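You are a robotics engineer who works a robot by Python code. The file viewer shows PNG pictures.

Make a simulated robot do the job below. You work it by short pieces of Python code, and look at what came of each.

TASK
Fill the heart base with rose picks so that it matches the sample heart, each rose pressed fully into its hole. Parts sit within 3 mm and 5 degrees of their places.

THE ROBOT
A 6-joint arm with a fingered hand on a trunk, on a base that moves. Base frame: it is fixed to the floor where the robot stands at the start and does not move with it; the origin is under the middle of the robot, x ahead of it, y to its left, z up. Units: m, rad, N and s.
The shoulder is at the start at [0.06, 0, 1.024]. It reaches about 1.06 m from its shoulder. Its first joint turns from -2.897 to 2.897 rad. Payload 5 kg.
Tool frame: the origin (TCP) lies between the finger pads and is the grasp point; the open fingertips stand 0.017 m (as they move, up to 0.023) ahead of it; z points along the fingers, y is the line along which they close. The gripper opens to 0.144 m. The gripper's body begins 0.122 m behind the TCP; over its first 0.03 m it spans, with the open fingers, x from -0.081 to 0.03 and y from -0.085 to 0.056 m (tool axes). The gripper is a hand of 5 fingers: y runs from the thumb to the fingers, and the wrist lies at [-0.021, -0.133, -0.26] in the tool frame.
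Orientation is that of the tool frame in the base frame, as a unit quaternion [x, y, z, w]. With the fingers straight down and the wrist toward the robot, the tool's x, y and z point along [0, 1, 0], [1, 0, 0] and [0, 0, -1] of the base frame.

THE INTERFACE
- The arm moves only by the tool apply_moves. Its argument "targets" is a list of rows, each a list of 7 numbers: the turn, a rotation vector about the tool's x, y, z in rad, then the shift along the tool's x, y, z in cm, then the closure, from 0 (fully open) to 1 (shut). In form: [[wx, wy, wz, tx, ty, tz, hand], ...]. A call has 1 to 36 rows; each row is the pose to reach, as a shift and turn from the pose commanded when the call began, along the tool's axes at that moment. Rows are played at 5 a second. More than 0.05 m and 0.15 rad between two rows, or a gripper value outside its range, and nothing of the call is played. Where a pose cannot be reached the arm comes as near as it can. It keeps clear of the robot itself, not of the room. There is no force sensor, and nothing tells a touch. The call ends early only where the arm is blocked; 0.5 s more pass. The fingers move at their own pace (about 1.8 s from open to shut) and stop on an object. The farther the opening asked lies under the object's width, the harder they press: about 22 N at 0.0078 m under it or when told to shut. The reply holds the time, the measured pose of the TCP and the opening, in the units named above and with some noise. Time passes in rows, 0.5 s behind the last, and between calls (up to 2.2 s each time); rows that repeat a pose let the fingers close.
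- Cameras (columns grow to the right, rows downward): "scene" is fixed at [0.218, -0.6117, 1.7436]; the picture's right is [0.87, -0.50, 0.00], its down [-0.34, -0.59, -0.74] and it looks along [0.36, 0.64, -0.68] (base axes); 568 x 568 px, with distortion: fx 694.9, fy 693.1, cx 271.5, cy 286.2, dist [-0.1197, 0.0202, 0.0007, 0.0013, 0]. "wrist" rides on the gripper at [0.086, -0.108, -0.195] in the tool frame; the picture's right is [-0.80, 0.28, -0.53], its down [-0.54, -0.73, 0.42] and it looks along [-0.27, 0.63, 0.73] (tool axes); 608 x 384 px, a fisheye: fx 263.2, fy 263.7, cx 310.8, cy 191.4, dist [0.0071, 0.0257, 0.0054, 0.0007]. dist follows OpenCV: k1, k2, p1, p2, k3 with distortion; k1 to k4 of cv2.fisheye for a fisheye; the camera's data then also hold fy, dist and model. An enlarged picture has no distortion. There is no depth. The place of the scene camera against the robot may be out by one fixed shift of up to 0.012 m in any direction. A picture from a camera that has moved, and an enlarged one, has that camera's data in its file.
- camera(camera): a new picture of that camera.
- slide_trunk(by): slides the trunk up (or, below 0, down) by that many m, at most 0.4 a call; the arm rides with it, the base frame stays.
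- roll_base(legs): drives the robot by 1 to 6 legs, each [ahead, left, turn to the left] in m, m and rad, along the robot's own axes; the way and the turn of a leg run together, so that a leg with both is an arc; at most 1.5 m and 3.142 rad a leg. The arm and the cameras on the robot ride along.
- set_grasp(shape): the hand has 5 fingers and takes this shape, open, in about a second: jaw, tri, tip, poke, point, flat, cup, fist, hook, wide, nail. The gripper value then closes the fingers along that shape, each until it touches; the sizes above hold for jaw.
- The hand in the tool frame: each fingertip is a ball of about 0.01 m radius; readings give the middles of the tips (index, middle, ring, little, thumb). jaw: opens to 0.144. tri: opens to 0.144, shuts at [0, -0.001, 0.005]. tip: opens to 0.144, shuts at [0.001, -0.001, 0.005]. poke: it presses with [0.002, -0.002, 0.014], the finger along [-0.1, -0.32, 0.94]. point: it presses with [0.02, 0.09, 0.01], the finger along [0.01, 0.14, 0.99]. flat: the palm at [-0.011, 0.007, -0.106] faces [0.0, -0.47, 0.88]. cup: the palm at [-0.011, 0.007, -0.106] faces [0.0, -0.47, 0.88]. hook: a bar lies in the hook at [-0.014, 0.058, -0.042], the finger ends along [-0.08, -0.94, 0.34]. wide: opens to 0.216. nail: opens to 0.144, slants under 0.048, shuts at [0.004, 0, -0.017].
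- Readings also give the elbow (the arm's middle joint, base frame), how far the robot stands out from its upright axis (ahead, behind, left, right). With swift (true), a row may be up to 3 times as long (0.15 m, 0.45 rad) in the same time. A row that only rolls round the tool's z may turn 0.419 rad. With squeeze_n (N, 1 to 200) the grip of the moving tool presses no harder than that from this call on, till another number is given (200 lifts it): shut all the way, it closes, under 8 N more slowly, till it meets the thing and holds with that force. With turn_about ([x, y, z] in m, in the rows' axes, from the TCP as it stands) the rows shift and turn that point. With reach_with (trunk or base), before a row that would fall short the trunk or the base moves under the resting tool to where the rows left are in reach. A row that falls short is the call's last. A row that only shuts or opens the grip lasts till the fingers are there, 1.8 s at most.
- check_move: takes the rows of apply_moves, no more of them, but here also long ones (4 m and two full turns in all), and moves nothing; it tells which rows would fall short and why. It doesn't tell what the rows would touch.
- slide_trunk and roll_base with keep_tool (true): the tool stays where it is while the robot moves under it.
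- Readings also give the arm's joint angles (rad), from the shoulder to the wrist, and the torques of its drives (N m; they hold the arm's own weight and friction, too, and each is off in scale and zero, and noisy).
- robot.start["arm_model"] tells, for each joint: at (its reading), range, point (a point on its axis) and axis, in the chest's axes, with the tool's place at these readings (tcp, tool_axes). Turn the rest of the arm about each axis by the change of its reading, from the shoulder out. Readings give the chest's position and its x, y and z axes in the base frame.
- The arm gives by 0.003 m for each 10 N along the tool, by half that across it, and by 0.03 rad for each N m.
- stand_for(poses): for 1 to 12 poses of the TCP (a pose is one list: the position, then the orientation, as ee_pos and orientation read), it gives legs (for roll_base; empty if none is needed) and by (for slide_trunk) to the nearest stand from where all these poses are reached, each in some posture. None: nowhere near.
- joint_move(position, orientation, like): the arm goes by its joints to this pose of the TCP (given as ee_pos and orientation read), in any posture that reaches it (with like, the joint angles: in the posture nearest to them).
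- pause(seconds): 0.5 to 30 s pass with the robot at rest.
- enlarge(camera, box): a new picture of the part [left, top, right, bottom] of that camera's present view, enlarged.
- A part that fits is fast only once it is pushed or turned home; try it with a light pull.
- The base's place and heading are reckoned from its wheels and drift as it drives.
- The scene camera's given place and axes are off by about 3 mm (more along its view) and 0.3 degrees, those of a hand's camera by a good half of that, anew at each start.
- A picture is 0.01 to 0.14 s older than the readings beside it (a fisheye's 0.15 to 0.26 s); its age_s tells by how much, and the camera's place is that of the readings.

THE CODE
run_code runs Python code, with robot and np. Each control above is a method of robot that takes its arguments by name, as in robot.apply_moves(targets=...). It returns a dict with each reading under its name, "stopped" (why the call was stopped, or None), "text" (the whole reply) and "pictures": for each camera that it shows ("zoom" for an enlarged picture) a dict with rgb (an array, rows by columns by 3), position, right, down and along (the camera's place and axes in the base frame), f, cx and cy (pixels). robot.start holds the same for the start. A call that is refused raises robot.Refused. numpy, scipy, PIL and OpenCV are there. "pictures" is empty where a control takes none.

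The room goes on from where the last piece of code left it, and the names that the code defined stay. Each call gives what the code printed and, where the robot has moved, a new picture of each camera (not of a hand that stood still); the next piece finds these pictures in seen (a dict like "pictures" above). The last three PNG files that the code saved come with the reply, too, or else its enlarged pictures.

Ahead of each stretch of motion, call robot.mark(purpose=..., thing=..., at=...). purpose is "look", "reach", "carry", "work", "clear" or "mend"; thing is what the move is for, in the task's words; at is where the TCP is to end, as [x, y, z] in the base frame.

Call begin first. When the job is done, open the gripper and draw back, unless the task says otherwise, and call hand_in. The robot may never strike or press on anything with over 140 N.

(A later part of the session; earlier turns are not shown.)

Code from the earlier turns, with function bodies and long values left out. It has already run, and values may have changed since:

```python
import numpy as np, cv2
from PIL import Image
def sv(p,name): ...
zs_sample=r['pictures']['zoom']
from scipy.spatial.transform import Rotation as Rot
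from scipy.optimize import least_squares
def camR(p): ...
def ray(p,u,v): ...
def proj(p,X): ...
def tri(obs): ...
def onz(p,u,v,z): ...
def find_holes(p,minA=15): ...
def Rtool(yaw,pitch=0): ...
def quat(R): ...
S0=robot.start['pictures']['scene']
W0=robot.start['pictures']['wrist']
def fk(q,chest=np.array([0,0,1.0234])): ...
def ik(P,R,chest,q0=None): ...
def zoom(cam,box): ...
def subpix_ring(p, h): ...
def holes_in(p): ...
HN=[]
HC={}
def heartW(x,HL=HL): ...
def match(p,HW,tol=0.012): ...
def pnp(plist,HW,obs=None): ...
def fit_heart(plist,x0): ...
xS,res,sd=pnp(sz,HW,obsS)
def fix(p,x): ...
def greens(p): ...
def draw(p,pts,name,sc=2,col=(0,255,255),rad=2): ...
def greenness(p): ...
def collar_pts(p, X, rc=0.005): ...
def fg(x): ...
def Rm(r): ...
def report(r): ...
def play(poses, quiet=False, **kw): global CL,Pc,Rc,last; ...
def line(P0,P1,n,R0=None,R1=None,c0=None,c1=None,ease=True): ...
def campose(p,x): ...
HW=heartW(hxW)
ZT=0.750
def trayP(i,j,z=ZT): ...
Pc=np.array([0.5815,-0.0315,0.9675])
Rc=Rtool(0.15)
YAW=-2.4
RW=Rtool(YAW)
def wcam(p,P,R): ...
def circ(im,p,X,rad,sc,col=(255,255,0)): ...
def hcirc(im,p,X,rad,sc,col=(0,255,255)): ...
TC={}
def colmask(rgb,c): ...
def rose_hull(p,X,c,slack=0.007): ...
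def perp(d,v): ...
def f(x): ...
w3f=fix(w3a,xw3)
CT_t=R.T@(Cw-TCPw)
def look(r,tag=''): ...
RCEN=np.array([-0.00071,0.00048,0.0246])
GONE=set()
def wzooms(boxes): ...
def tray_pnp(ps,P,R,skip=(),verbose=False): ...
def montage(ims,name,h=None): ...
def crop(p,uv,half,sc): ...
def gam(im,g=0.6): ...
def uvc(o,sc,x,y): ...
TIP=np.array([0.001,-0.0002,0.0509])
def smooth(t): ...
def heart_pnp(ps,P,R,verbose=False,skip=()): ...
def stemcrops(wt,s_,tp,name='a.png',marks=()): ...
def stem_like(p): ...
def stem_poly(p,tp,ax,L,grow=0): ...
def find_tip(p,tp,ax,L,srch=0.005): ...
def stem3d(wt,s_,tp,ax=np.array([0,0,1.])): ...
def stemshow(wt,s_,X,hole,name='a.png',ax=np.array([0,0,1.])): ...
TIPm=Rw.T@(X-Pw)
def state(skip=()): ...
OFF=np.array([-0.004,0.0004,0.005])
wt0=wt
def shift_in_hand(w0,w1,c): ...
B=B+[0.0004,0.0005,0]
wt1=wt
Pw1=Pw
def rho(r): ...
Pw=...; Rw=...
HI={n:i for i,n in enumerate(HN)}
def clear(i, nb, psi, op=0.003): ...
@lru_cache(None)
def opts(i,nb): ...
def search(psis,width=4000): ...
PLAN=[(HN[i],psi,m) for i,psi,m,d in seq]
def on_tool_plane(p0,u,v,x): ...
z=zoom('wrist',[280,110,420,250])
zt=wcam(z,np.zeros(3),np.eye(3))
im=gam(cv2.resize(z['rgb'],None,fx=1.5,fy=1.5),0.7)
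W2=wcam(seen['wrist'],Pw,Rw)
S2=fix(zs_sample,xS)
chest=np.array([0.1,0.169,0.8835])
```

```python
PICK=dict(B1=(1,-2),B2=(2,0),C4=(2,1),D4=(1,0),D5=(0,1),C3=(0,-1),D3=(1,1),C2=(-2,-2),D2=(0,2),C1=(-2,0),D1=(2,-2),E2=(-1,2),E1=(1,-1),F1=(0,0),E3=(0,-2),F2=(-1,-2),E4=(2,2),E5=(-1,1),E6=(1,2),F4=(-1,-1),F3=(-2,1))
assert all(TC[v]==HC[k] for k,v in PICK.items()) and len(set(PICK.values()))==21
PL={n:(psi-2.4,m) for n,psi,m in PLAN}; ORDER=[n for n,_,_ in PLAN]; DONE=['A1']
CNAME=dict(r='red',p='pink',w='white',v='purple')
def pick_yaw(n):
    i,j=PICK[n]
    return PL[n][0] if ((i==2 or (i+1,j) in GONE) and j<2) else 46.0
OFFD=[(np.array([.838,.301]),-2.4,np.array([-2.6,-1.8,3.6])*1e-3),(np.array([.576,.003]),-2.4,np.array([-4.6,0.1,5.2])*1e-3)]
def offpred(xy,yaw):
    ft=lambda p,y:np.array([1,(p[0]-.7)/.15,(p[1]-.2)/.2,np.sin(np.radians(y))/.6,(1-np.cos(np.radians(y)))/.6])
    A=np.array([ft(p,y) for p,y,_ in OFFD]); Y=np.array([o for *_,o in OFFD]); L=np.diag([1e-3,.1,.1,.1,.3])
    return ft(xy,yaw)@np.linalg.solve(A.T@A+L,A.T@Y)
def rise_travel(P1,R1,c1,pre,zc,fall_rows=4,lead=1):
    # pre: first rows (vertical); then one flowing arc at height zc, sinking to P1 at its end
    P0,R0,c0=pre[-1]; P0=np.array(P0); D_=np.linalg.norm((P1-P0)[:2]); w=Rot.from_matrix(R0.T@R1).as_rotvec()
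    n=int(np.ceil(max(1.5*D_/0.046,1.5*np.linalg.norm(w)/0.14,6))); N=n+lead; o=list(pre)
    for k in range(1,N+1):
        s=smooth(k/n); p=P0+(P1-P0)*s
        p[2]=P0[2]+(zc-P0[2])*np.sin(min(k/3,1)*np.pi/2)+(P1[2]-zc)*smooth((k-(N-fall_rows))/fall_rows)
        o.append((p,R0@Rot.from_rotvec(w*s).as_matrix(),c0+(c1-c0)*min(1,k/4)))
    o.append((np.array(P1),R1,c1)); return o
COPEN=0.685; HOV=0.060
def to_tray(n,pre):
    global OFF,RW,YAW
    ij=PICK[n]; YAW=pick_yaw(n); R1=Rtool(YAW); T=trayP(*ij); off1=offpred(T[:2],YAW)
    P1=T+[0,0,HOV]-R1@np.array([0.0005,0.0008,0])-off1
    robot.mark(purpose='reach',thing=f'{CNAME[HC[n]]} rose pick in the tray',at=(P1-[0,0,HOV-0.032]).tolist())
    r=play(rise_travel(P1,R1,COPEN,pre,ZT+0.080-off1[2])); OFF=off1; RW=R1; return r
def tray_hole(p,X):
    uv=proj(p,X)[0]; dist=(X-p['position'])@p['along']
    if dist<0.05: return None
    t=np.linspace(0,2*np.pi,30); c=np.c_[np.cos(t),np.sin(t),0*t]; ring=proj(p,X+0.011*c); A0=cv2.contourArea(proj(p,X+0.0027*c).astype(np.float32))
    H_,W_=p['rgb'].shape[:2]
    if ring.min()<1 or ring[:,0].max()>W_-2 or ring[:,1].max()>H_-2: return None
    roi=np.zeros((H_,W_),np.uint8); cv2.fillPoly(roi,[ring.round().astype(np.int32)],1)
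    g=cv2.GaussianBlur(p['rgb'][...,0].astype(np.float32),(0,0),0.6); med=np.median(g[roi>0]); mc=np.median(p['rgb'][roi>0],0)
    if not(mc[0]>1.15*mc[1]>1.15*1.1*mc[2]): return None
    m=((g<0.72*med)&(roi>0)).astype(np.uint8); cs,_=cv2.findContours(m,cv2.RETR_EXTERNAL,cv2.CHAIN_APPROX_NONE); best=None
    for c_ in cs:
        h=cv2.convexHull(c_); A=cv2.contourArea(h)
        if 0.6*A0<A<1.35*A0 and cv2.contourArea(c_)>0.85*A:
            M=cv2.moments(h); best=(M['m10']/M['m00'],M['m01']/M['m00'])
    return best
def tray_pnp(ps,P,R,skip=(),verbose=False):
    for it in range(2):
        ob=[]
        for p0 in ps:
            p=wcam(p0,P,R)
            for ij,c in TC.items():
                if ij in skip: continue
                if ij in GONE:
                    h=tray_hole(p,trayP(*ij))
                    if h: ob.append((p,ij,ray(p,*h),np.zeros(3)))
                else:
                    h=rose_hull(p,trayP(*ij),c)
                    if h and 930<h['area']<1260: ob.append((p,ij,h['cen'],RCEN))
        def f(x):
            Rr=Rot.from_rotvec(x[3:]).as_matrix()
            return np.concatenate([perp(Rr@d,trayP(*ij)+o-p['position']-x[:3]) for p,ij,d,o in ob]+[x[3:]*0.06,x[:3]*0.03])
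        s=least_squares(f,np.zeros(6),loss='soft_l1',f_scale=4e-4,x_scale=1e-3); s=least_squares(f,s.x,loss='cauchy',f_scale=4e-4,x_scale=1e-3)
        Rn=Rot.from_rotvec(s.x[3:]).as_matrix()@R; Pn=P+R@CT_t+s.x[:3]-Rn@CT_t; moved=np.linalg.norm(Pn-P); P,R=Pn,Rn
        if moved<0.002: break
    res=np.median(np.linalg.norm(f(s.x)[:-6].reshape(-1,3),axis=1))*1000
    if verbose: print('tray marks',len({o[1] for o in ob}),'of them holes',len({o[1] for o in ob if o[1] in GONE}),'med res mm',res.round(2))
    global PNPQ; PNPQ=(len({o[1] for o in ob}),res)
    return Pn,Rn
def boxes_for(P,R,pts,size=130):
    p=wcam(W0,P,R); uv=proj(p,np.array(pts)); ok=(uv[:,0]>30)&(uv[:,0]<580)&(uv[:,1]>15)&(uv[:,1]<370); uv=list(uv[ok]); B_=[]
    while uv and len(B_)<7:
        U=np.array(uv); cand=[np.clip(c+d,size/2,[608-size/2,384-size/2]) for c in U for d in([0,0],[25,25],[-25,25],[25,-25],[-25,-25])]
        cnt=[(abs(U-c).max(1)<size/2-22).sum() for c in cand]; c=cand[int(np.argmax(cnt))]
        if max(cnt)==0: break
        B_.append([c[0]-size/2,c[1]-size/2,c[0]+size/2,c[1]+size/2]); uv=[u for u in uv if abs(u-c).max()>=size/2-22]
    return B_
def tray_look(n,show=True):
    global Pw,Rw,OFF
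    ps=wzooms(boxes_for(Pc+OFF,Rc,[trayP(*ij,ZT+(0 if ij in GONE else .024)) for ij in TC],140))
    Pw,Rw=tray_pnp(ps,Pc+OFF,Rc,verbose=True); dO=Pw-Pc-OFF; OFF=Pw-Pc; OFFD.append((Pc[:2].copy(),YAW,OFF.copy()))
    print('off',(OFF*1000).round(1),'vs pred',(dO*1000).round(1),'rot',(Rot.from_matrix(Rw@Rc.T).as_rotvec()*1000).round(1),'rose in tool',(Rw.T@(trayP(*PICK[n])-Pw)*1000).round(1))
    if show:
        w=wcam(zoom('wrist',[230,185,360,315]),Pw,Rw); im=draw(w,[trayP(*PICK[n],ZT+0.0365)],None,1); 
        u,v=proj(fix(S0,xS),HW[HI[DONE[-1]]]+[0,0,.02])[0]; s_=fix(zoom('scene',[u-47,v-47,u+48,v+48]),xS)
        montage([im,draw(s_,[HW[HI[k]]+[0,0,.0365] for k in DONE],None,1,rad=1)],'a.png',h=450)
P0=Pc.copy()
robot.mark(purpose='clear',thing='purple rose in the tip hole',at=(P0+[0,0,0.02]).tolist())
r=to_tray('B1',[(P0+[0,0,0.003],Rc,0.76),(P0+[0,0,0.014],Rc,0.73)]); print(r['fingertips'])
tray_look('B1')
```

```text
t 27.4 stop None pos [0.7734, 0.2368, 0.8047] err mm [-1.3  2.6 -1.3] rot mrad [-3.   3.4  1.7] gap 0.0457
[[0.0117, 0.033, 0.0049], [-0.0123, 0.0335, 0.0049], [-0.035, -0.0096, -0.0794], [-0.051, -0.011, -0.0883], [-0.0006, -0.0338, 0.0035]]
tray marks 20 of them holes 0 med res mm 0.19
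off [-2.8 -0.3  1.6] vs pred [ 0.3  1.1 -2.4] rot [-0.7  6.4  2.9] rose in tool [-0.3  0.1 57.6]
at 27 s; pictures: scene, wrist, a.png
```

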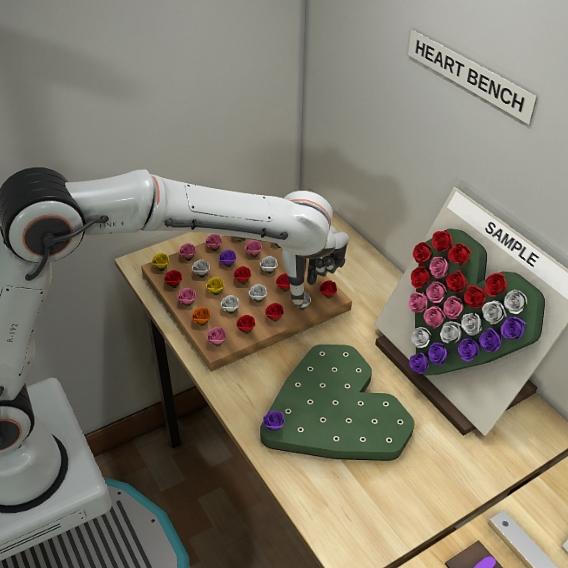

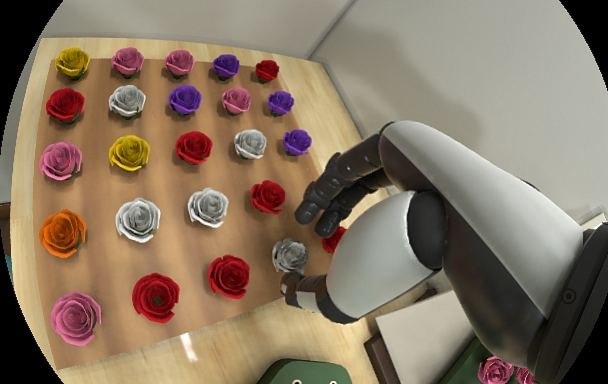

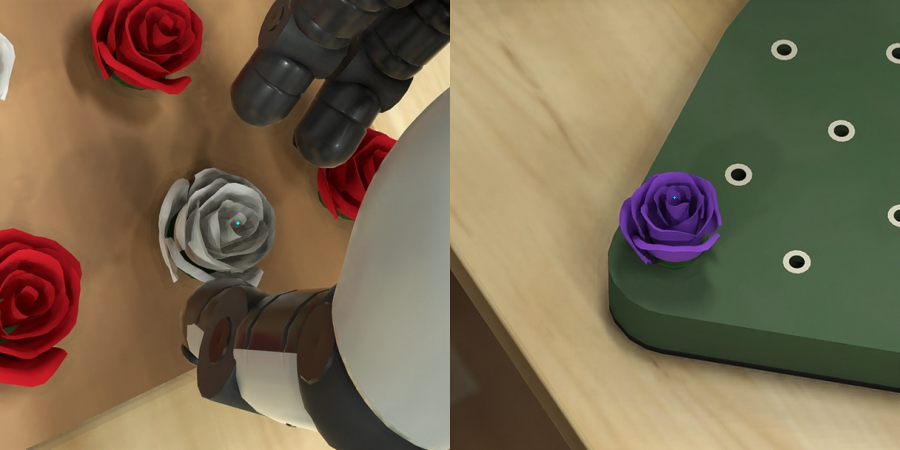

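```python
GHm=dict(grip=0.0262,top=0.0285)
def grasp(n):
    global TIP
    ij=PICK[n]; T=trayP(*ij); h=GHm[PL[n][1]]+0.0055
    G=T+[0,0,h]-Rc@np.array([0.0005,0.0008,0])-OFF; dz=Pc[2]-G[2]
    robot.mark(purpose='reach',thing=f'{CNAME[HC[n]]} rose pick in the tray',at=G.tolist())
    path=[(np.r_[Pc[:2]*.4+G[:2]*.6,G[2]+dz*.82],Rc,COPEN),(G+[0,0,dz*.48],Rc,COPEN),(G+[0,0,dz*.16],Rc,COPEN),(G,Rc,COPEN),(G,Rc,1.0)]
    r=play(path,squeeze_n=12); c,ro,zs=rho(r); print('grip',c,ro,zs)
    TIP=np.array([0.0006,0.0008,h+0.0198])
    assert r['stopped'] is None and 25<ro<29.5
    return r
HOVT=0.013
def carry(n):
    global OFF,RW,YAW
    YAW1=PL[n][0]; R1=Rtool(YAW1); Hh=HW[HI[n]]; off1=offpred(Hh[:2],YAW1)
    P1=Hh+[0,0,HOVT]-R1@TIP-off1; P0=Pc.copy(); R0=Rc
    robot.mark(purpose='carry',thing=f'{CNAME[HC[n]]} rose pick to its hole in the heart base',at=(P1-[0,0,HOVT+0.02]).tolist())
    zc=P0[2]+0.070; o=[(P0+[0,0,dz],R0,1.0) for dz in(0.005,0.018,0.040)]
    D_=np.linalg.norm((P1-P0)[:2]); w=Rot.from_matrix(R0.T@R1).as_rotvec(); m=int(np.ceil(max(1.5*D_/0.046,1.5*np.linalg.norm(w)/0.14,7)))
    zs={1:P0[2]+0.060,2:P0[2]+0.068,m-1:zc-0.003,m:zc-0.35*(zc-P1[2])}
    for k in range(1,m+1):
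        s=smooth(k/m); p=P0+(P1-P0)*s; p[2]=zs.get(k,zc); o.append((p,R0@Rot.from_rotvec(w*s).as_matrix(),1.0))
    o+=[(P1+[0,0,0.25*(zc-P1[2])],R1,1.0),(P1+[0,0,0.0007],R1,1.0),(P1,R1,1.0)]
    r=play(o); GONE.add(PICK[n]); OFF=off1; RW=R1; YAW=YAW1; print('grip',*rho(r)); return r
def ring_fit(p,X,srch=0.006):
    # centre of a hole's white ring, also when partly hidden
    im=p['rgb'].astype(np.float32); g=np.minimum(im[...,0],im[...,2]*1.25); g=cv2.GaussianBlur(g,(0,0),0.6); H_,W_=g.shape
    uv=proj(p,X)[0]; sc=p['f']/((X-p['position'])@p['along']); S=int(srch*sc); R_=int(0.0085*sc)+2
    if sc<0 or uv.min()<R_*.7 or uv[0]>W_-R_*.7 or uv[1]>H_-R_*.7: return None
    t=np.linspace(0,2*np.pi,48,endpoint=False); c=np.c_[np.cos(t),np.sin(t),0*t]; o=np.round(uv).astype(int)-R_
    def disc(rad):
        m=np.zeros((2*R_+1,2*R_+1),np.uint8); cv2.fillPoly(m,[np.round((proj(p,X+rad*c)-o)*16).astype(np.int32)],255,cv2.LINE_AA,4); return m/255.
    d0,d1,d2,d3=disc(0.0015),disc(0.0028),disc(0.0048),disc(0.0062)
    tpl=(d2-d1)/(d2-d1).sum()-0.5*(d3-d2)/(d3-d2).sum()-0.5*(d1-d0)/(d1-d0).sum()
    pad=cv2.copyMakeBorder(g,S+R_,S+R_,S+R_,S+R_,cv2.BORDER_REPLICATE)[o[1]+R_:o[1]+3*R_+1+2*S,o[0]+R_:o[0]+3*R_+1+2*S]
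    cc=cv2.matchTemplate(pad,tpl.astype(np.float32),cv2.TM_CCORR); w_=np.clip(cc-cc.max()*0.9,0,None); gy,gx_=np.mgrid[:cc.shape[0],:cc.shape[1]]
    return uv+[(w_*gx_).sum()/w_.sum()-S,(w_*gy).sum()/w_.sum()-S],cc.max()
def heart_state(verbose=True):
    free=[HW[i] for i in range(22) if HN[i] not in DONE]
    P,R=Pc+OFF,Rc; ps=wzooms(boxes_for(P,R,free,120)); 
    for it in range(2):
        L=[]
        for p0 in ps:
            p=wcam(p0,P,R); o=[x for x in match(p,HW,0.009) if HN[x[0]] not in DONE]
            if o: L.append((p,np.array(o)))
        def f(x):
            return np.concatenate([(proj(fix(p,x),HW[o[:,0].astype(int)])-o[:,1:]).ravel()*(0.25/p['f'])*1e3 for p,o in L]+[x[3:]/0.004*0.04,(x[:3]+np.cross(x[3:],-R@CT_t))/0.002*0.04])
        s=least_squares(f,np.zeros(6),loss='soft_l1',f_scale=0.1,x_scale=1e-3)
        Rn=Rot.from_rotvec(s.x[3:]).as_matrix()@R; Pn=P+R@CT_t+s.x[:3]-Rn@CT_t
        break
    nh=len({int(i) for p,o in L for i in o[:,0]})
    if verbose: print('holes',nh,'off',((Pn-Pc)*1000).round(1),'rot',(Rot.from_matrix(Rn@Rc.T).as_rotvec()*1000).round(1))
    return Pn,Rn,nh
def szoom(X):
    u,v=proj(fix(S0,xS),X)[0]; return fix(zoom('scene',[u-47,v-47,u+48,v+48]),xS)
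def hover_look(n,name='a.png'):
    global Pw,Rw,OFF,wt0,B,TIPm,DTIP,QUAL
    Hh=HW[HI[n]]; Pw,Rw,nh=heart_state(); OFF=Pw-Pc
    if nh>=4: OFFD.append((Pc[:2].copy(),YAW,OFF.copy()))
    wt=wcam(zoom('wrist',[255,218,325,288]),Pw,Rw); s_=szoom(Hh+[0,0,0.02]); tp=Pw+Rw@TIP
    for nm,p in(('wrist',wt),('scene',s_)):
        h=ring_fit(p,Hh,0.003); print(' ring in',nm,((onz(p,*h[0],ZT)-Hh)*1000).round(2)[:2],round(float(h[1])),end=';')
    X,e,qs,qw=stem3d(wt,s_,tp); uw,_=find_tip(wt,tp,np.array([0,0,1.]),0.007); Xw=onz(wt,*uw,tp[2])
    print('\ntip-hole two views',((X-Hh)*1000).round(1),'miss',round(e*1000,2),'q',round(float(qs),2),round(float(qw),2),'in tool',(Rw.T@(X-Pw)*1000).round(1),'| wrist only',((Xw-Hh)*1000).round(1),'| prior',((tp-Hh)*1000).round(1))
    QUAL=(qs,qw,e,np.linalg.norm(X-Xw),np.linalg.norm(Xw-tp))
    if qs<0.6 or e>0.0006: X=Xw; print(' using the wrist view only')
    TIPm=Rw.T@(X-Pw); DTIP=X-Hh; B=Pc-DTIP; wt0=wt
    return stemshow(wt,s_,X,Hh,name)
n='B1'; grasp(n); carry(n); _=hover_look(n)
```

```text
t 29.6 stop None pos [0.7744, 0.2359, 0.778] err mm [-0.   2.8 -2.1] rot mrad [-3.   3.4  1.7] gap 0.0328
grip [-1.1  0.5] 28.4 [6.  6.3 3.7]
t 33.8 stop None pos [0.6148, 0.0276, 0.8106] err mm [-1.2  3.4  1.8] rot mrad [-1.8  6.1  3.2] gap 0.0312
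grip [-1.5  0.8] 27.5 [5.3 5.  4.1]
holes 10 off [-5.7  0.2  4.4] rot [-3.4  6.4  2.4]
 ring in wrist [ 0.02 -0.16] 122; ring in scene [0.1  0.04] 92;
tip-hole two views [-1.8 -0.2 11.7] miss 0.18 q 0.93 0.92 in tool [-0.2  0.8 51.4] | wrist only [-2.  -0.2 11.6] | prior [-1.6  0.5 11.6]
at 34 s; pictures: scene, wrist, a.png
```

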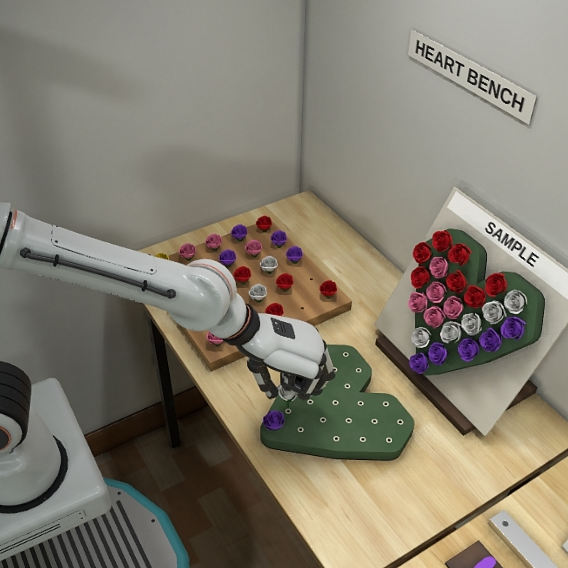

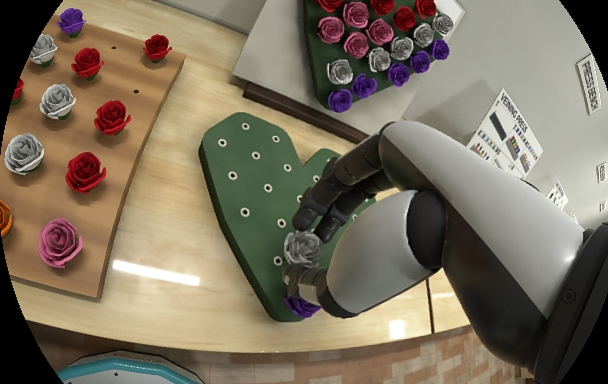

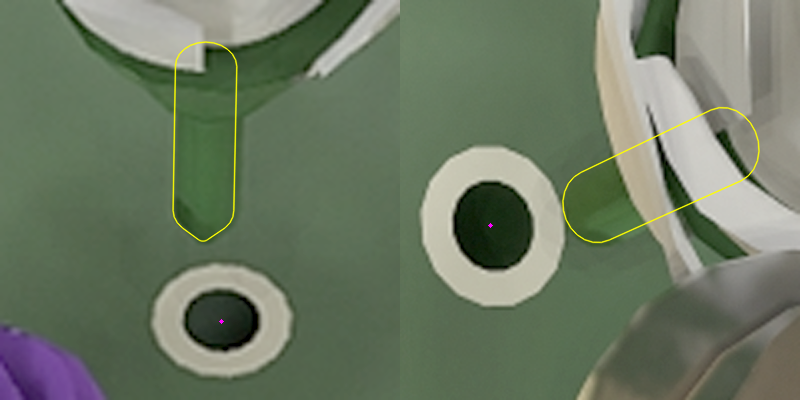

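```python
WB=[255,218,325,288]
def bloom_shift(w0,w1,Pp,Rp):
    # move of the bloom in the wrist picture, in px, and what 1 mm of slip along the tool would give
    X=Pp+Rp@np.array([0.001,0.001,TIPm[2]-0.054]); c=proj(w0,X)[0].round().astype(int); k=55
    g0=w0['rgb'].astype(np.float32).sum(2); g1=w1['rgb'].astype(np.float32).sum(2)
    hp=lambda g:cv2.GaussianBlur(g,(0,0),1.2)-cv2.GaussianBlur(g,(0,0),8)
    t=hp(g0)[c[1]-k:c[1]+k,c[0]-k:c[0]+k]; cc=cv2.matchTemplate(hp(g1),t,cv2.TM_CCOEFF_NORMED); iy,ix=np.unravel_index(cc.argmax(),cc.shape)
    w_=np.clip(cc-cc.max()+0.04,0,None); gy,gx_=np.mgrid[:cc.shape[0],:cc.shape[1]]
    d=np.array([(w_*gx_).sum()/w_.sum()-(c[0]-k),(w_*gy).sum()/w_.sum()-(c[1]-k)])
    e=proj(w0,X+Rp[:,2]*0.001)[0]-proj(w0,X)[0]
    return d@e/(e@e), (d[0]*e[1]-d[1]*e[0])/np.linalg.norm(e)/9.5, float(cc.max())
def seat(n,over=0.0037):
    global wt1,Pw1,Rw1,Pw0,Rw0,depth1
    Hh=HW[HI[n]]; Pw0,Rw0=Pw,Rw; z0=DTIP[2]; zf=-0.0203-over
    robot.mark(purpose='work',thing=f'press the {CNAME[HC[n]]} rose home in its hole',at=(B+[0,0,zf]).tolist())
    o=[(np.r_[Pc[:2]*.3+B[:2]*.7,B[2]+z0-0.003],Rc,1.0)]+[(B+[0,0,z],Rc,1.0) for z in(0.004,-0.001,-0.008,-0.015,-0.020,zf+0.0008,zf)]
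    r=play(o,squeeze_n=12); Pw1,Rw1,nh=heart_state(); wt1=wcam(zoom('wrist',WB),Pw1,Rw1)
    sl=bloom_shift(wt0,wt1,Pw0,Rw0); t=(Pw1+Rw1@TIPm-Hh)*1000; depth1=-t[2]+sl[0]
    print('tip if unslipped',t.round(1),'slip along/across mm, q',np.round(sl,2),'arm give mm',(((Pw1-Pc)-OFF)[2]*1000).round(1))
    return -t[2],sl
def pull(n,name='a.png'):
    Hh=HW[HI[n]]; zs=(Pw1+Rw1@TIPm-Hh)[2]
    robot.mark(purpose='work',thing=f'light pull on the {CNAME[HC[n]]} rose',at=(B+[0,0,zs+0.0045]).tolist())
    r=play([(B+[0,0,zs+d],Rc,1.0) for d in(0.0,0.002,0.004,0.0045)],squeeze_n=1.5)
    Pw2,Rw2,nh=heart_state(); wt2=wcam(zoom('wrist',WB),Pw2,Rw2); sl=bloom_shift(wt1,wt2,Pw1,Rw1); up=(Pw2-Pw1)[2]*1000
    print('hand rose',up.round(1),'mm; fingers slid',np.round(sl,2),'=> rose rose',round(up-sl[0],1),'grip',*rho(r))
    s_=szoom(Hh+[0,0,0.02]); montage([wt2['rgb'],draw(s_,[HW[HI[k]]+[0,0,.0365] for k in DONE+[n]],None,1,rad=1)],name,h=400)
    return up,sl
d,sl=seat(n)
if 19<d<23 and abs(sl[0])<2.5: pull(n)
```

```text
t 35.7 stop None pos [0.6176, 0.0271, 0.7759] err mm [-0.3  2.8  2.9] rot mrad [-1.6 -1.2  4.8] gap 0.0321
holes 8 off [-5.4 -0.2  7.5] rot [-6.3 -0.4  1.9]
tip if unslipped [  0.6  -0.6 -20.8] slip along/across mm, q [-0.1   0.55  0.97] arm give mm 3.2
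t 37.0 stop None pos [0.6187, 0.0277, 0.7802] err mm [ 0.8  3.4 -0.5] rot mrad [-5.1  3.7  3.2] gap 0.0322
holes 8 off [-4.9 -0.3  3.1] rot [-6.1  2.4  2.6]
hand rose 3.2 mm; fingers slid [3.61 0.68 0.98] => rose rose -0.4 grip [-0.1 -0.8] 28.4 [5.  5.3 4.3]
at 37 s; pictures: scene, wrist, a.png
```

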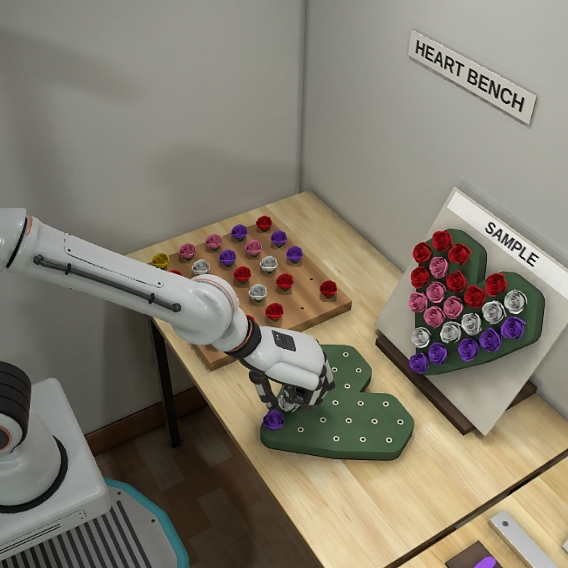

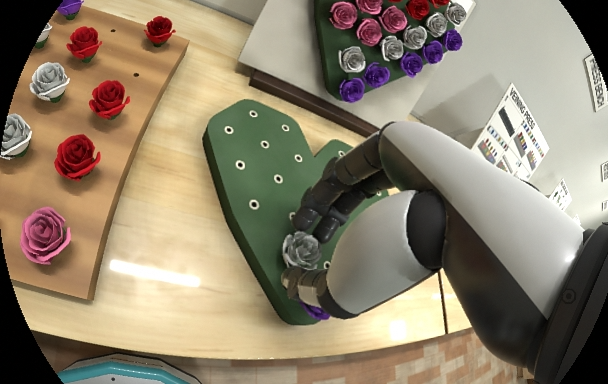

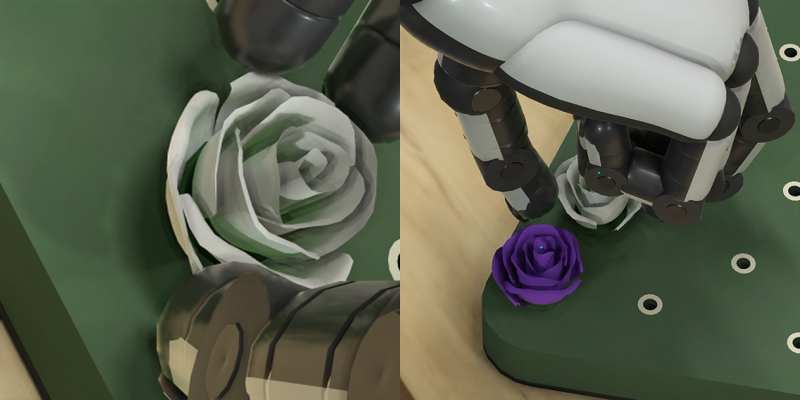

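```python
def leave(n):
    DONE.append(n); P0=Pc.copy()
    return [(P0,Rc,0.725),(P0+[0,0,0.010],Rc,0.715),(P0+[0,0,0.028],Rc,0.70)]
def fetch(n,pre):
    to_tray(n,pre); tray_look(n,show=False)
    e=Rw.T@(trayP(*PICK[n])-Pw)
    assert PNPQ[0]>=3 and PNPQ[1]<0.6 and np.hypot(e[0],e[1])<0.006, 'tray view unsure'
    global HEARTPIC
    u,v=proj(fix(S0,xS),np.array([0.68,0,ZT+0.01]))[0]; HEARTPIC=fix(zoom('scene',[u-85,v-85,u+85,v+85]),xS)
    grasp(n); carry(n); im=hover_look(n,None)
    montage([im,draw(HEARTPIC,[HW[HI[k]]+[0,0,.0365] for k in DONE],None,1,rad=1)],'a.png',h=400)
fetch('B2',leave('B1'))
```

```text
t 42.3 stop None pos [0.8364, 0.3668, 0.8046] err mm [ 0.4  0.9 -2.6] rot mrad [-4.7  3.7 -1. ] gap 0.0471
tray marks 16 of them holes 1 med res mm 0.2
off [-1.2 -1.7  1.1] vs pred [ 1.  -0.1 -1.7] rot [-0.1  5.4 -1.1] rose in tool [ 0.8  0.2 58.3]
t 44.7 stop None pos [0.836, 0.3677, 0.7791] err mm [ 1.   1.7 -1.5] rot mrad [-4.7  3.7 -1. ] gap 0.0325
grip [-0.3 -1.5] 27.3 [5.3 4.9 4.3]
t 49.9 stop None pos [0.6145, -0.0202, 0.8107] err mm [-0.6  2.1  0.5] rot mrad [-4.7  3.7 -1. ] gap 0.0294
grip [-0.3 -1.1] 27.0 [5.3 4.9 4.1]
holes 10 off [-4.4 -1.1  3.9] rot [-0.7  3.  -0.4]
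 ring in wrist [ 0.07 -0.16] 170; ring in scene [0.15 0.01] 105;
tip-hole two views [ 2.1 -2.  12.9] miss 1.27 q 0.85 0.02 in tool [-0.   2.4 51.2] | wrist only [ 0.9 -2.  12.6] | prior [ 0.4 -1.8 12.6]
 using the wrist view only
at 50 s; pictures: scene, wrist, a.png
```

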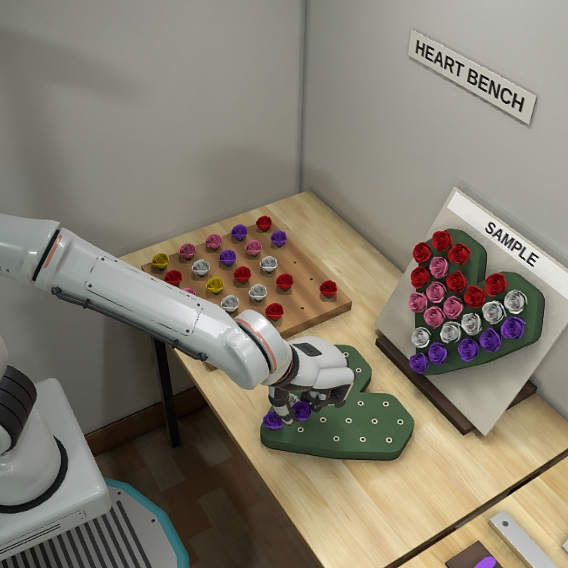

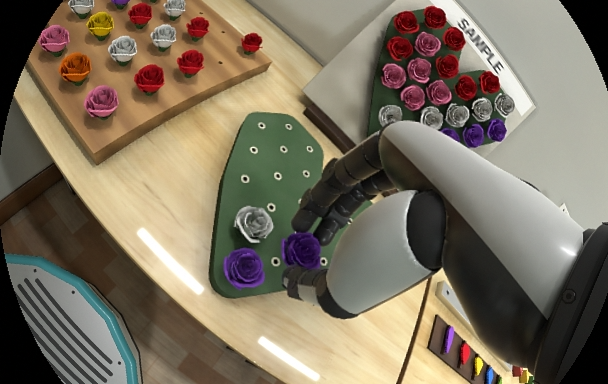

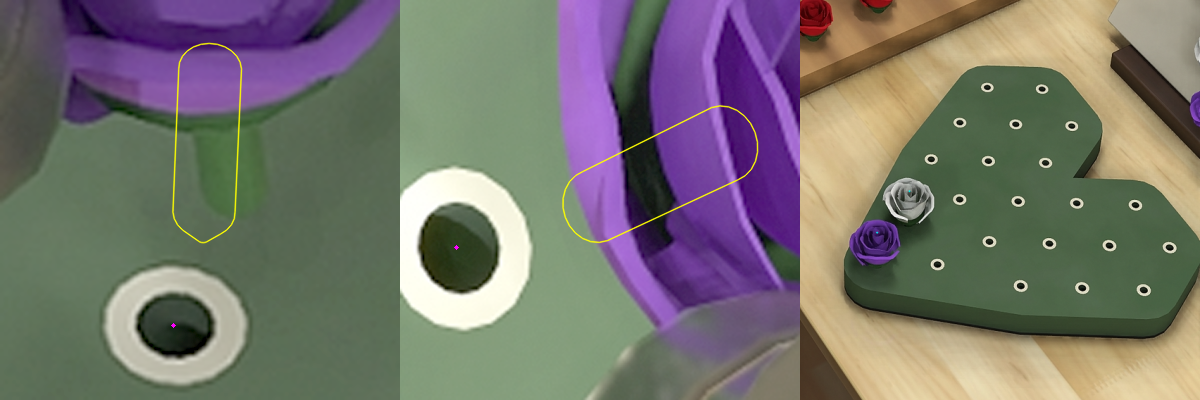

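```python
def rectify(p,X,Rr,half=0.014,res=0.0001):
    g=np.arange(-half,half+res/2,res); U,V=np.meshgrid(g,g); Q=X+np.outer(U.ravel(),Rr[:,0])+np.outer(V.ravel(),Rr[:,1])
    uv=proj(p,Q).astype(np.float32).reshape(len(g),len(g),2); im=cv2.remap(p['rgb'].astype(np.float32).sum(2),uv[...,0],uv[...,1],cv2.INTER_CUBIC)
    im=np.log(np.clip(im,0,None)+25); return cv2.GaussianBlur(im,(0,0),1.5)-cv2.GaussianBlur(im,(0,0),10)
HB=0.0345
def find_bud(ref,wt,X,Rr):
    p0,T0=ref; A=rectify(p0,T0+[0,0,HB],np.eye(3),0.005); best=None
    for dy in(-8,-4,0,4,8):
        R2=Rr@Rot.from_euler('z',dy,degrees=True).as_matrix(); cc=cv2.matchTemplate(rectify(wt,X,R2,0.012),A,cv2.TM_CCOEFF_NORMED)
        if best is None or cc.max()>best[0]:
            iy,ix=np.unravel_index(cc.argmax(),cc.shape); best=(float(cc.max()),proj(wt,X+R2[:,0]*(ix-70)*1e-4+R2[:,1]*(iy-70)*1e-4)[0],dy)
    return best
def axis_of(t): v=np.array([t[0],t[1],1.]); return v/np.linalg.norm(v)
def scene_stem(s_,tp):
    best=[]
    for a in np.arange(-0.2,0.201,0.02):
        ax=axis_of(a*s_['right'][:2]); u,q=find_tip(s_,tp,ax,0.013,0.007); best.append((float(q),a,u,ax))
    qs=np.array([b[0] for b in best]); w_=np.clip(qs-qs.max()+0.02,0,None); a=(w_*np.array([b[1] for b in best])).sum()/w_.sum()
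    ax=axis_of(a*s_['right'][:2]); u,q=find_tip(s_,tp,ax,0.013,0.007); d=proj(s_,tp+ax*0.01)[0]-proj(s_,tp)[0]
    return u,float(q),np.arctan2(d[0],-d[1])
def rose_pose(wt,s_,ref,dyaw,Pw,Rw):
    tp=Pw+Rw@TIP; Lb=0.0200+HB; Lh=TIP[2]-0.0055
    qb,ub,dy=find_bud(ref,wt,tp-Rw[:,2]*Lb,Rot.from_euler('z',dyaw,degrees=True).as_matrix())
    us,qs,ang=scene_stem(s_,tp); uw,qw=find_tip(wt,tp,np.array([0,0,1.]),0.007)
    rs,rb,rw=ray(s_,*us),ray(wt,*ub),ray(wt,*uw)
    def f(x):
        t=x[:3]; ax=axis_of(x[3:]); r=[]; hc=Rw.T@(t+ax*Lh-Pw)
        if qs>0.55:
            d=proj(s_,t+ax*0.01)[0]-proj(s_,t)[0]; r+=[*perp(rs,t-s_['position'])/3e-4,(np.arctan2(d[0],-d[1])-ang)/0.03]
        if qw>0.6: r+=[*perp(rw,t-wt['position'])/3e-4]
        if qb>0.4: r+=[*perp(rb,t+ax*Lb-wt['position'])/4e-4]
        r+=[(hc[2]-0.0055)/8e-4,(hc[0]-0.0003)/1.5e-3,(hc[1]-0.0005)/1.5e-3,x[3]/0.15,x[4]/0.15]
        return np.array(r)
    s=least_squares(f,np.r_[tp,0,0],x_scale=[1e-3]*3+[.02]*2); t=s.x[:3]; ax=axis_of(s.x[3:])
    print('q scene/wrist stem, bud',round(qs,2),round(float(qw),2),round(qb,2),'chi',round(np.sqrt(2*s.cost),1),'lean deg',np.degrees(s.x[3:]).round(1),'tip in tool',(Rw.T@(t-Pw)*1000).round(1),'head',(Rw.T@(t+ax*Lh-Pw)*1000).round(1))
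    return t,ax,(qs,float(qw),qb,np.sqrt(2*s.cost))
n='B2'; Hh=HW[HI[n]]; wt=wt0; s_=szoom(Hh+[0,0,0.02])
t,ax,Q=rose_pose(wt,s_,(w3f,trayP(2,-1)),0,Pw,Rw); print('tip-hole',((t-Hh)*1000).round(1))
montage([stemshow(wt,s_,t,Hh,None,ax),gam(draw(wt,[t+ax*(0.02+HB),t],None,1)),gam(draw(s_,[t+ax*(0.02+HB),t],None,1,rad=1)[150:400,160:410])],'a.png',h=400)
```

```text
q scene/wrist stem, bud 0.78 0.02 0.68 chi 2.7 lean deg [-7.8 -0.4] tip in tool [-0.5  4.1 51.9] head [ 0.7 -2.1  6.4]
tip-hole [ 3.9 -2.1 12.2]
at 50 s; pictures: a.png
```

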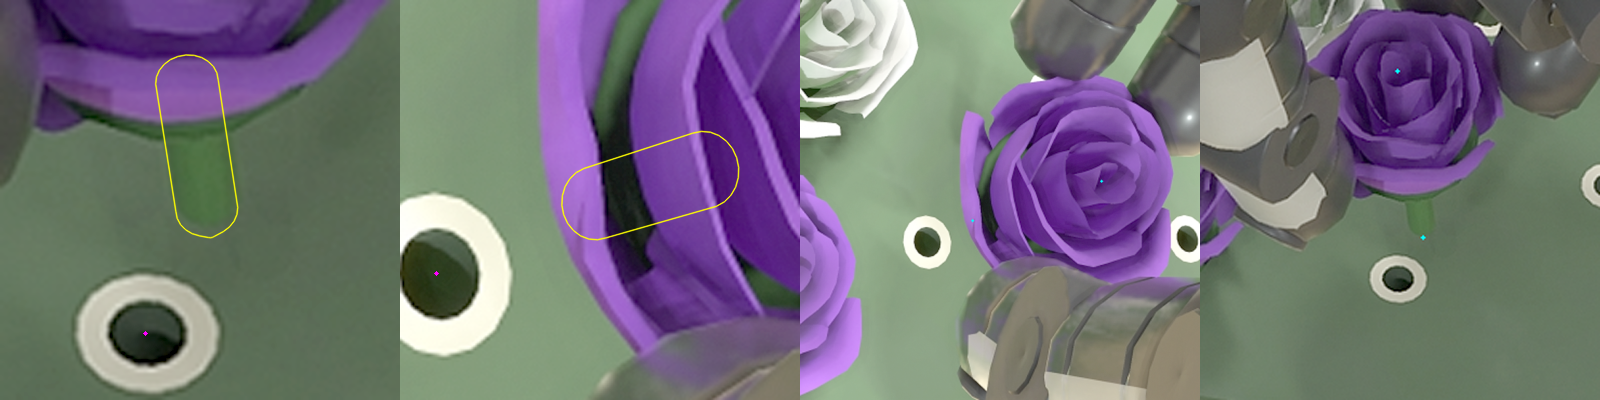

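```python
def upright(t,ax,Hh,gain=1.0):
    w=np.cross(ax,[0,0,1.]); w=w/np.linalg.norm(w)*np.arccos(ax[2])*gain; Rk=Rot.from_rotvec(w).as_matrix()
    return Hh-Rk@(t-Pw)-OFF, Rk@Rc
B,R1=upright(t,ax,Hh); TIPm=Rw.T@(t-Pw); AXm=Rw.T@ax
robot.mark(purpose='carry',thing='purple rose pick to its hole in the heart base',at=(B-[0,0,0.02]).tolist())
r=play(line(Pc,B+[0,0,0.006],4,R1=R1)+[(B+[0,0,0.006],R1,1.0)])
Pw,Rw,nh=heart_state(); OFF=Pw-Pc; wt=wcam(zoom('wrist',WB),Pw,Rw); s_=szoom(Hh+[0,0,0.02])
TIP=TIPm.copy(); print('predicted',((Pw+Rw@TIPm-Hh)*1000).round(1))
t,ax,Q=rose_pose(wt,s_,(w3f,trayP(2,-1)),0,Pw,Rw); print('tip-hole',((t-Hh)*1000).round(1))
montage([stemshow(wt,s_,t,Hh,None,ax)],'a.png',h=400)
```

```text
t 51.0 stop None pos [0.6196, -0.0177, 0.8059] err mm [1.4 2.2 1.9] rot mrad [-0.4  7.3 -1.9] gap 0.0304
holes 9 off [-4.3 -0.3  5.2] rot [-0.5 -5.9 -1.6]
predicted [0.6 0.9 7.2]
q scene/wrist stem, bud 0.92 0.36 0.66 chi 1.9 lean deg [ 0.5 -0.7] tip in tool [-0.3  3.9 52.2] head [ 0.2 -1.7  6.1]
tip-hole [0.3 1.1 7. ]
at 51 s; pictures: scene, wrist, a.png
```

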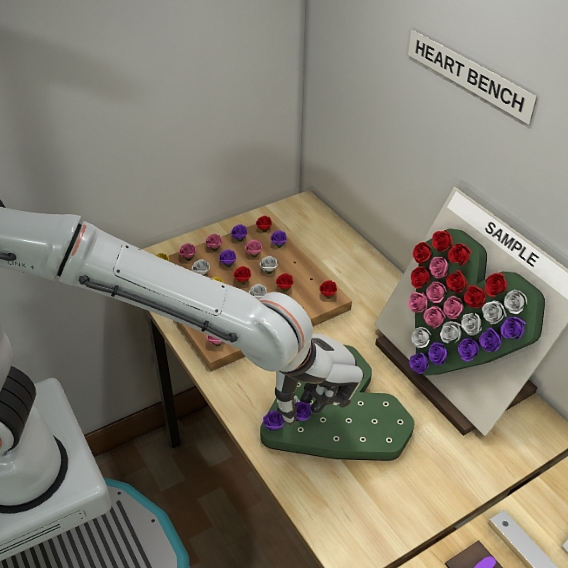

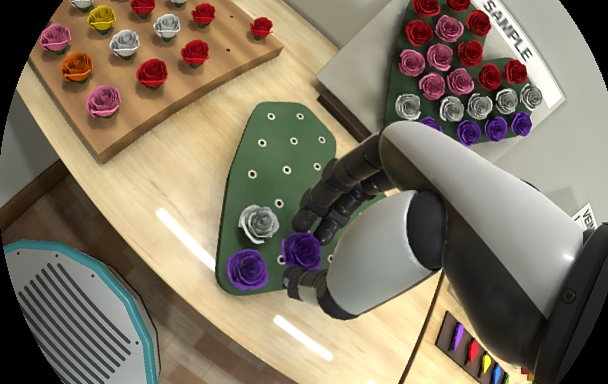

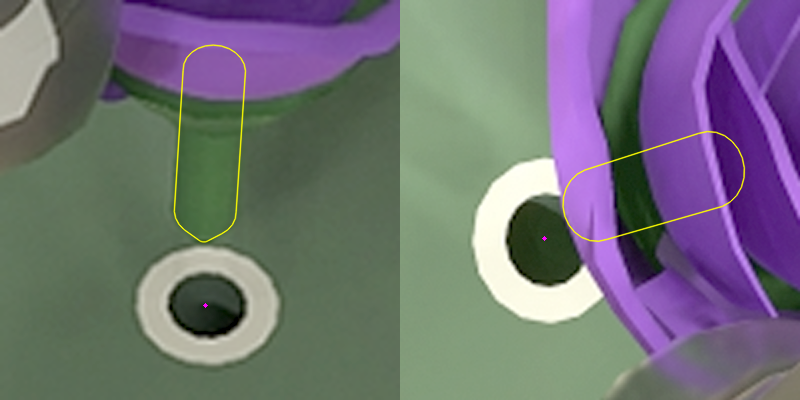

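```python
def entry_rows(R1):
    z0=DTIP[2]; ang=np.linalg.norm(Rot.from_matrix(Rc.T@R1).as_rotvec())
    if z0<0.009: return [(B+[0,0,0.003],R1,1.0)]
    k=2 if ang<0.03 else 3
    return line(Pc,B+[0,0,0.006],k,R1=R1,c0=1.0,ease=False)+[(B+[0,0,0.003],R1,1.0)]
def seat(n,over=0.0037):
    global wt1,Pw1,Rw1,Pw0,Rw0
    Hh=HW[HI[n]]; Pw0,Rw0=Pw,Rw; zf=-0.0203-over
    robot.mark(purpose='work',thing=f'press the {CNAME[HC[n]]} rose home in its hole',at=(B+[0,0,zf]).tolist())
    o=entry_rows(RB)+[(B+[0,0,z],RB,1.0) for z in(-0.001,-0.008,-0.015,-0.020,zf+0.0008,zf)]
    r=play(o,squeeze_n=12); Pw1,Rw1,nh=heart_state(); wt1=wcam(zoom('wrist',WB),Pw1,Rw1)
    sl=bloom_shift(wt0,wt1,Pw0,Rw0); t=(Pw1+Rw1@TIPm-Hh)*1000
    print('tip if unslipped',t.round(1),'slip along/across mm, q',np.round(sl,2),'arm give mm',(((Pw1-Pc)-OFF)[2]*1000).round(1))
    return -t[2],sl
def finish(n):
    d,sl=seat(n)
    assert 19<d<23.5 and abs(sl[0])<3, 'depth unsure'
    up,sl=pull(n,'b.png'); assert up>1.8 and up-sl[0]<1.3, 'came loose?'
TIPm=Rw.T@(t-Pw); DTIP=t-Hh; B=Pc-DTIP; RB=Rc; wt0=wt
finish('B2')
```

```text
t 52.6 stop None pos [0.6186, -0.0186, 0.7789] err mm [0.7 2.4 5.8] rot mrad [-2.9  4.2 -2.9] gap 0.0299
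holes 9 off [-5.1 -0.4  9. ] rot [ 1.2  4.  -1.9]
tip if unslipped [ -1.2  -0.1 -20.1] slip along/across mm, q [-0.29  0.25  0.96] arm give mm 3.8
t 53.9 stop None pos [0.6172, -0.0192, 0.7808] err mm [-0.7  1.8 -0.6] rot mrad [-2.8  4.1 -1.7] gap 0.0299
holes 9 off [-4.4 -0.1  2.8] rot [ 1.1  4.5 -0.7]
hand rose 2.1 mm; fingers slid [ 2.65 -0.34  0.97] => rose rose -0.5 grip [-0.3 -1. ] 28.2 [6.  5.5 4.4]
at 54 s; pictures: scene, wrist, b.png
```

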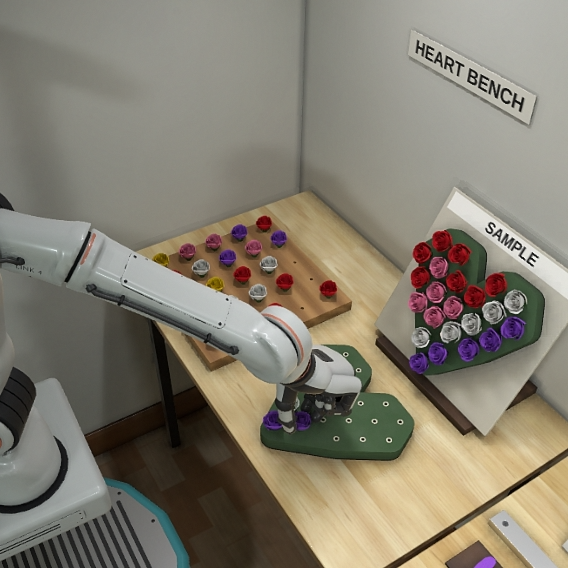

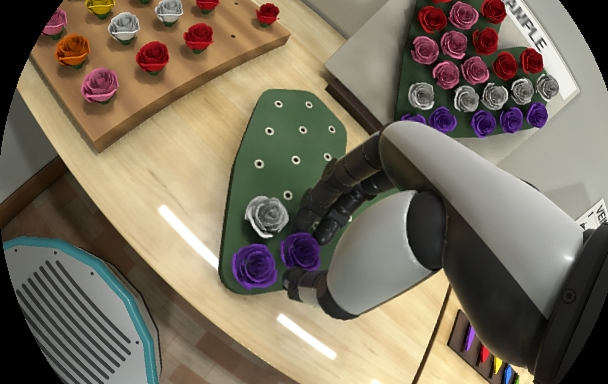

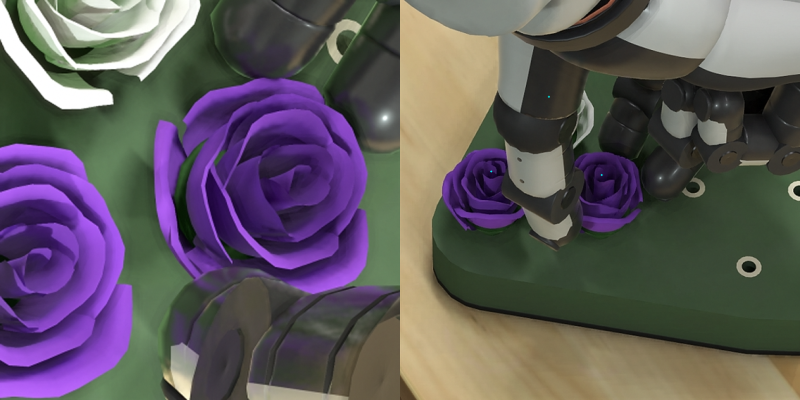

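```python
LIFT=(0.004,0.012,0.025,0.044)
def carry(n):
    global OFF,RW,YAW,DYAW
    YAW1=PL[n][0]; R1=Rtool(YAW1); Hh=HW[HI[n]]; off1=offpred(Hh[:2],YAW1); DYAW=YAW1-YAW
    P1=Hh+[0,0,HOVT]-R1@TIP-off1; P0=Pc.copy(); R0=Rc
    robot.mark(purpose='carry',thing=f'{CNAME[HC[n]]} rose pick to its hole in the heart base',at=(P1-[0,0,HOVT+0.02]).tolist())
    zc=P0[2]+0.070; o=[(P0+[0,0,dz],R0,1.0) for dz in LIFT]
    D_=np.linalg.norm((P1-P0)[:2]); w=Rot.from_matrix(R0.T@R1).as_rotvec(); m=int(np.ceil(max(1.5*D_/0.046,1.5*np.linalg.norm(w)/0.14,7)))
    zs={1:P0[2]+0.062,2:P0[2]+0.069,m-1:zc-0.002,m:zc-0.3*(zc-P1[2])}
    for k in range(1,m+1):
        s=smooth(k/m); p=P0+(P1-P0)*s; p[2]=zs.get(k,zc); o.append((p,R0@Rot.from_rotvec(w*s).as_matrix(),1.0))
    o+=[(P1+[0,0,0.28*(zc-P1[2])],R1,1.0),(P1+[0,0,0.0007],R1,1.0),(P1,R1,1.0)]
    r=play(o); GONE.add(PICK[n]); OFF=off1; RW=R1; YAW=YAW1; print('grip',*rho(r)); return r
def hover_look(n):
    global Pw,Rw,OFF,wt0,B,RB,TIPm,DTIP,QUAL,LEAN
    Hh=HW[HI[n]]; Pw,Rw,nh=heart_state(); OFF=Pw-Pc
    if nh>=4: OFFD.append((Pc[:2].copy(),YAW,OFF.copy()))
    wt=wcam(zoom('wrist',WB),Pw,Rw); s_=szoom(Hh+[0,0,0.02]); ro=[]
    for nm,p in(('wrist',wt),('scene',s_)):
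        h=ring_fit(p,Hh,0.003); ro.append(((onz(p,*h[0],ZT)-Hh)*1000)[:2]); print(' ring in',nm,ro[-1].round(2),round(float(h[1])),end=';')
    print(); t,ax,QUAL=rose_pose(wt,s_,REF,DYAW,Pw,Rw); LEAN=np.degrees(np.arccos(ax[2])); print('tip-hole',((t-Hh)*1000).round(1))
    TIPm=Rw.T@(t-Pw); DTIP=t-Hh; wt0=wt
    B,RB=upright(t,ax,Hh) if LEAN>2 else (Pc-DTIP,Rc)
    QUAL=QUAL+(np.linalg.norm(ro[0]),)
    return stemshow(wt,s_,t,Hh,None,ax)
def fetch(n,pre):
    global HEARTPIC,REF
    to_tray(n,pre); tray_look(n,show=False)
    e=Rw.T@(trayP(*PICK[n])-Pw); REF=(wcam(zoom('wrist',[255,218,325,288]),Pw,Rw),trayP(*PICK[n]))
    assert PNPQ[0]>=3 and PNPQ[1]<0.6 and np.hypot(e[0],e[1])<0.006, 'tray view unsure'
    u,v=proj(fix(S0,xS),np.array([0.68,0,ZT+0.01]))[0]; HEARTPIC=fix(zoom('scene',[u-85,v-85,u+85,v+85]),xS)
    grasp(n); carry(n); im=hover_look(n)
    montage([im,draw(HEARTPIC,[HW[HI[k]]+[0,0,.0365] for k in DONE],None,1,rad=1)],'a.png',h=400)
fetch('C4',leave('B2'))
```

```text
t 59.8 stop None pos [0.8332, 0.4335, 0.8068] err mm [-0.8  2.7 -1.2] rot mrad [-5.5  5.8  2.3] gap 0.0444
tray marks 7 of them holes 0 med res mm 0.19
off [-1.9 -0.3  2.6] vs pred [-0.3  1.1  0.5] rot [-8.8  1.4 -0.1] rose in tool [-0.   1.2 60.5]
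t 62.3 stop None pos [0.835, 0.4325, 0.7774] err mm [ 0.7  2.7 -1.7] rot mrad [-5.5  5.8  2.3] gap 0.031
grip [0.5 0.7] 27.8 [6.  5.3 4.1]
t 68.2 stop None pos [0.6585, -0.065, 0.8097] err mm [ 0.4  2.1 -0.1] rot mrad [-2.7  5.7  2.3] gap 0.0304
grip [0.5 0.7] 27.8 [6.  5.3 4.1]
holes 15 off [-5.  -2.   4.4] rot [-2.4  5.9  2.6]
 ring in wrist [-0.   -0.12] 166; ring in scene [-0.06 -0.07] 105;
q scene/wrist stem, bud 0.92 0.95 0.83 chi 2.6 lean deg [-0.2 -0.1] tip in tool [ 1.6  0.8 49.9] head [1.4 0.4 3.9]
tip-hole [-0.1  0.1 14.2]
at 68 s; pictures: scene, wrist, a.png
```

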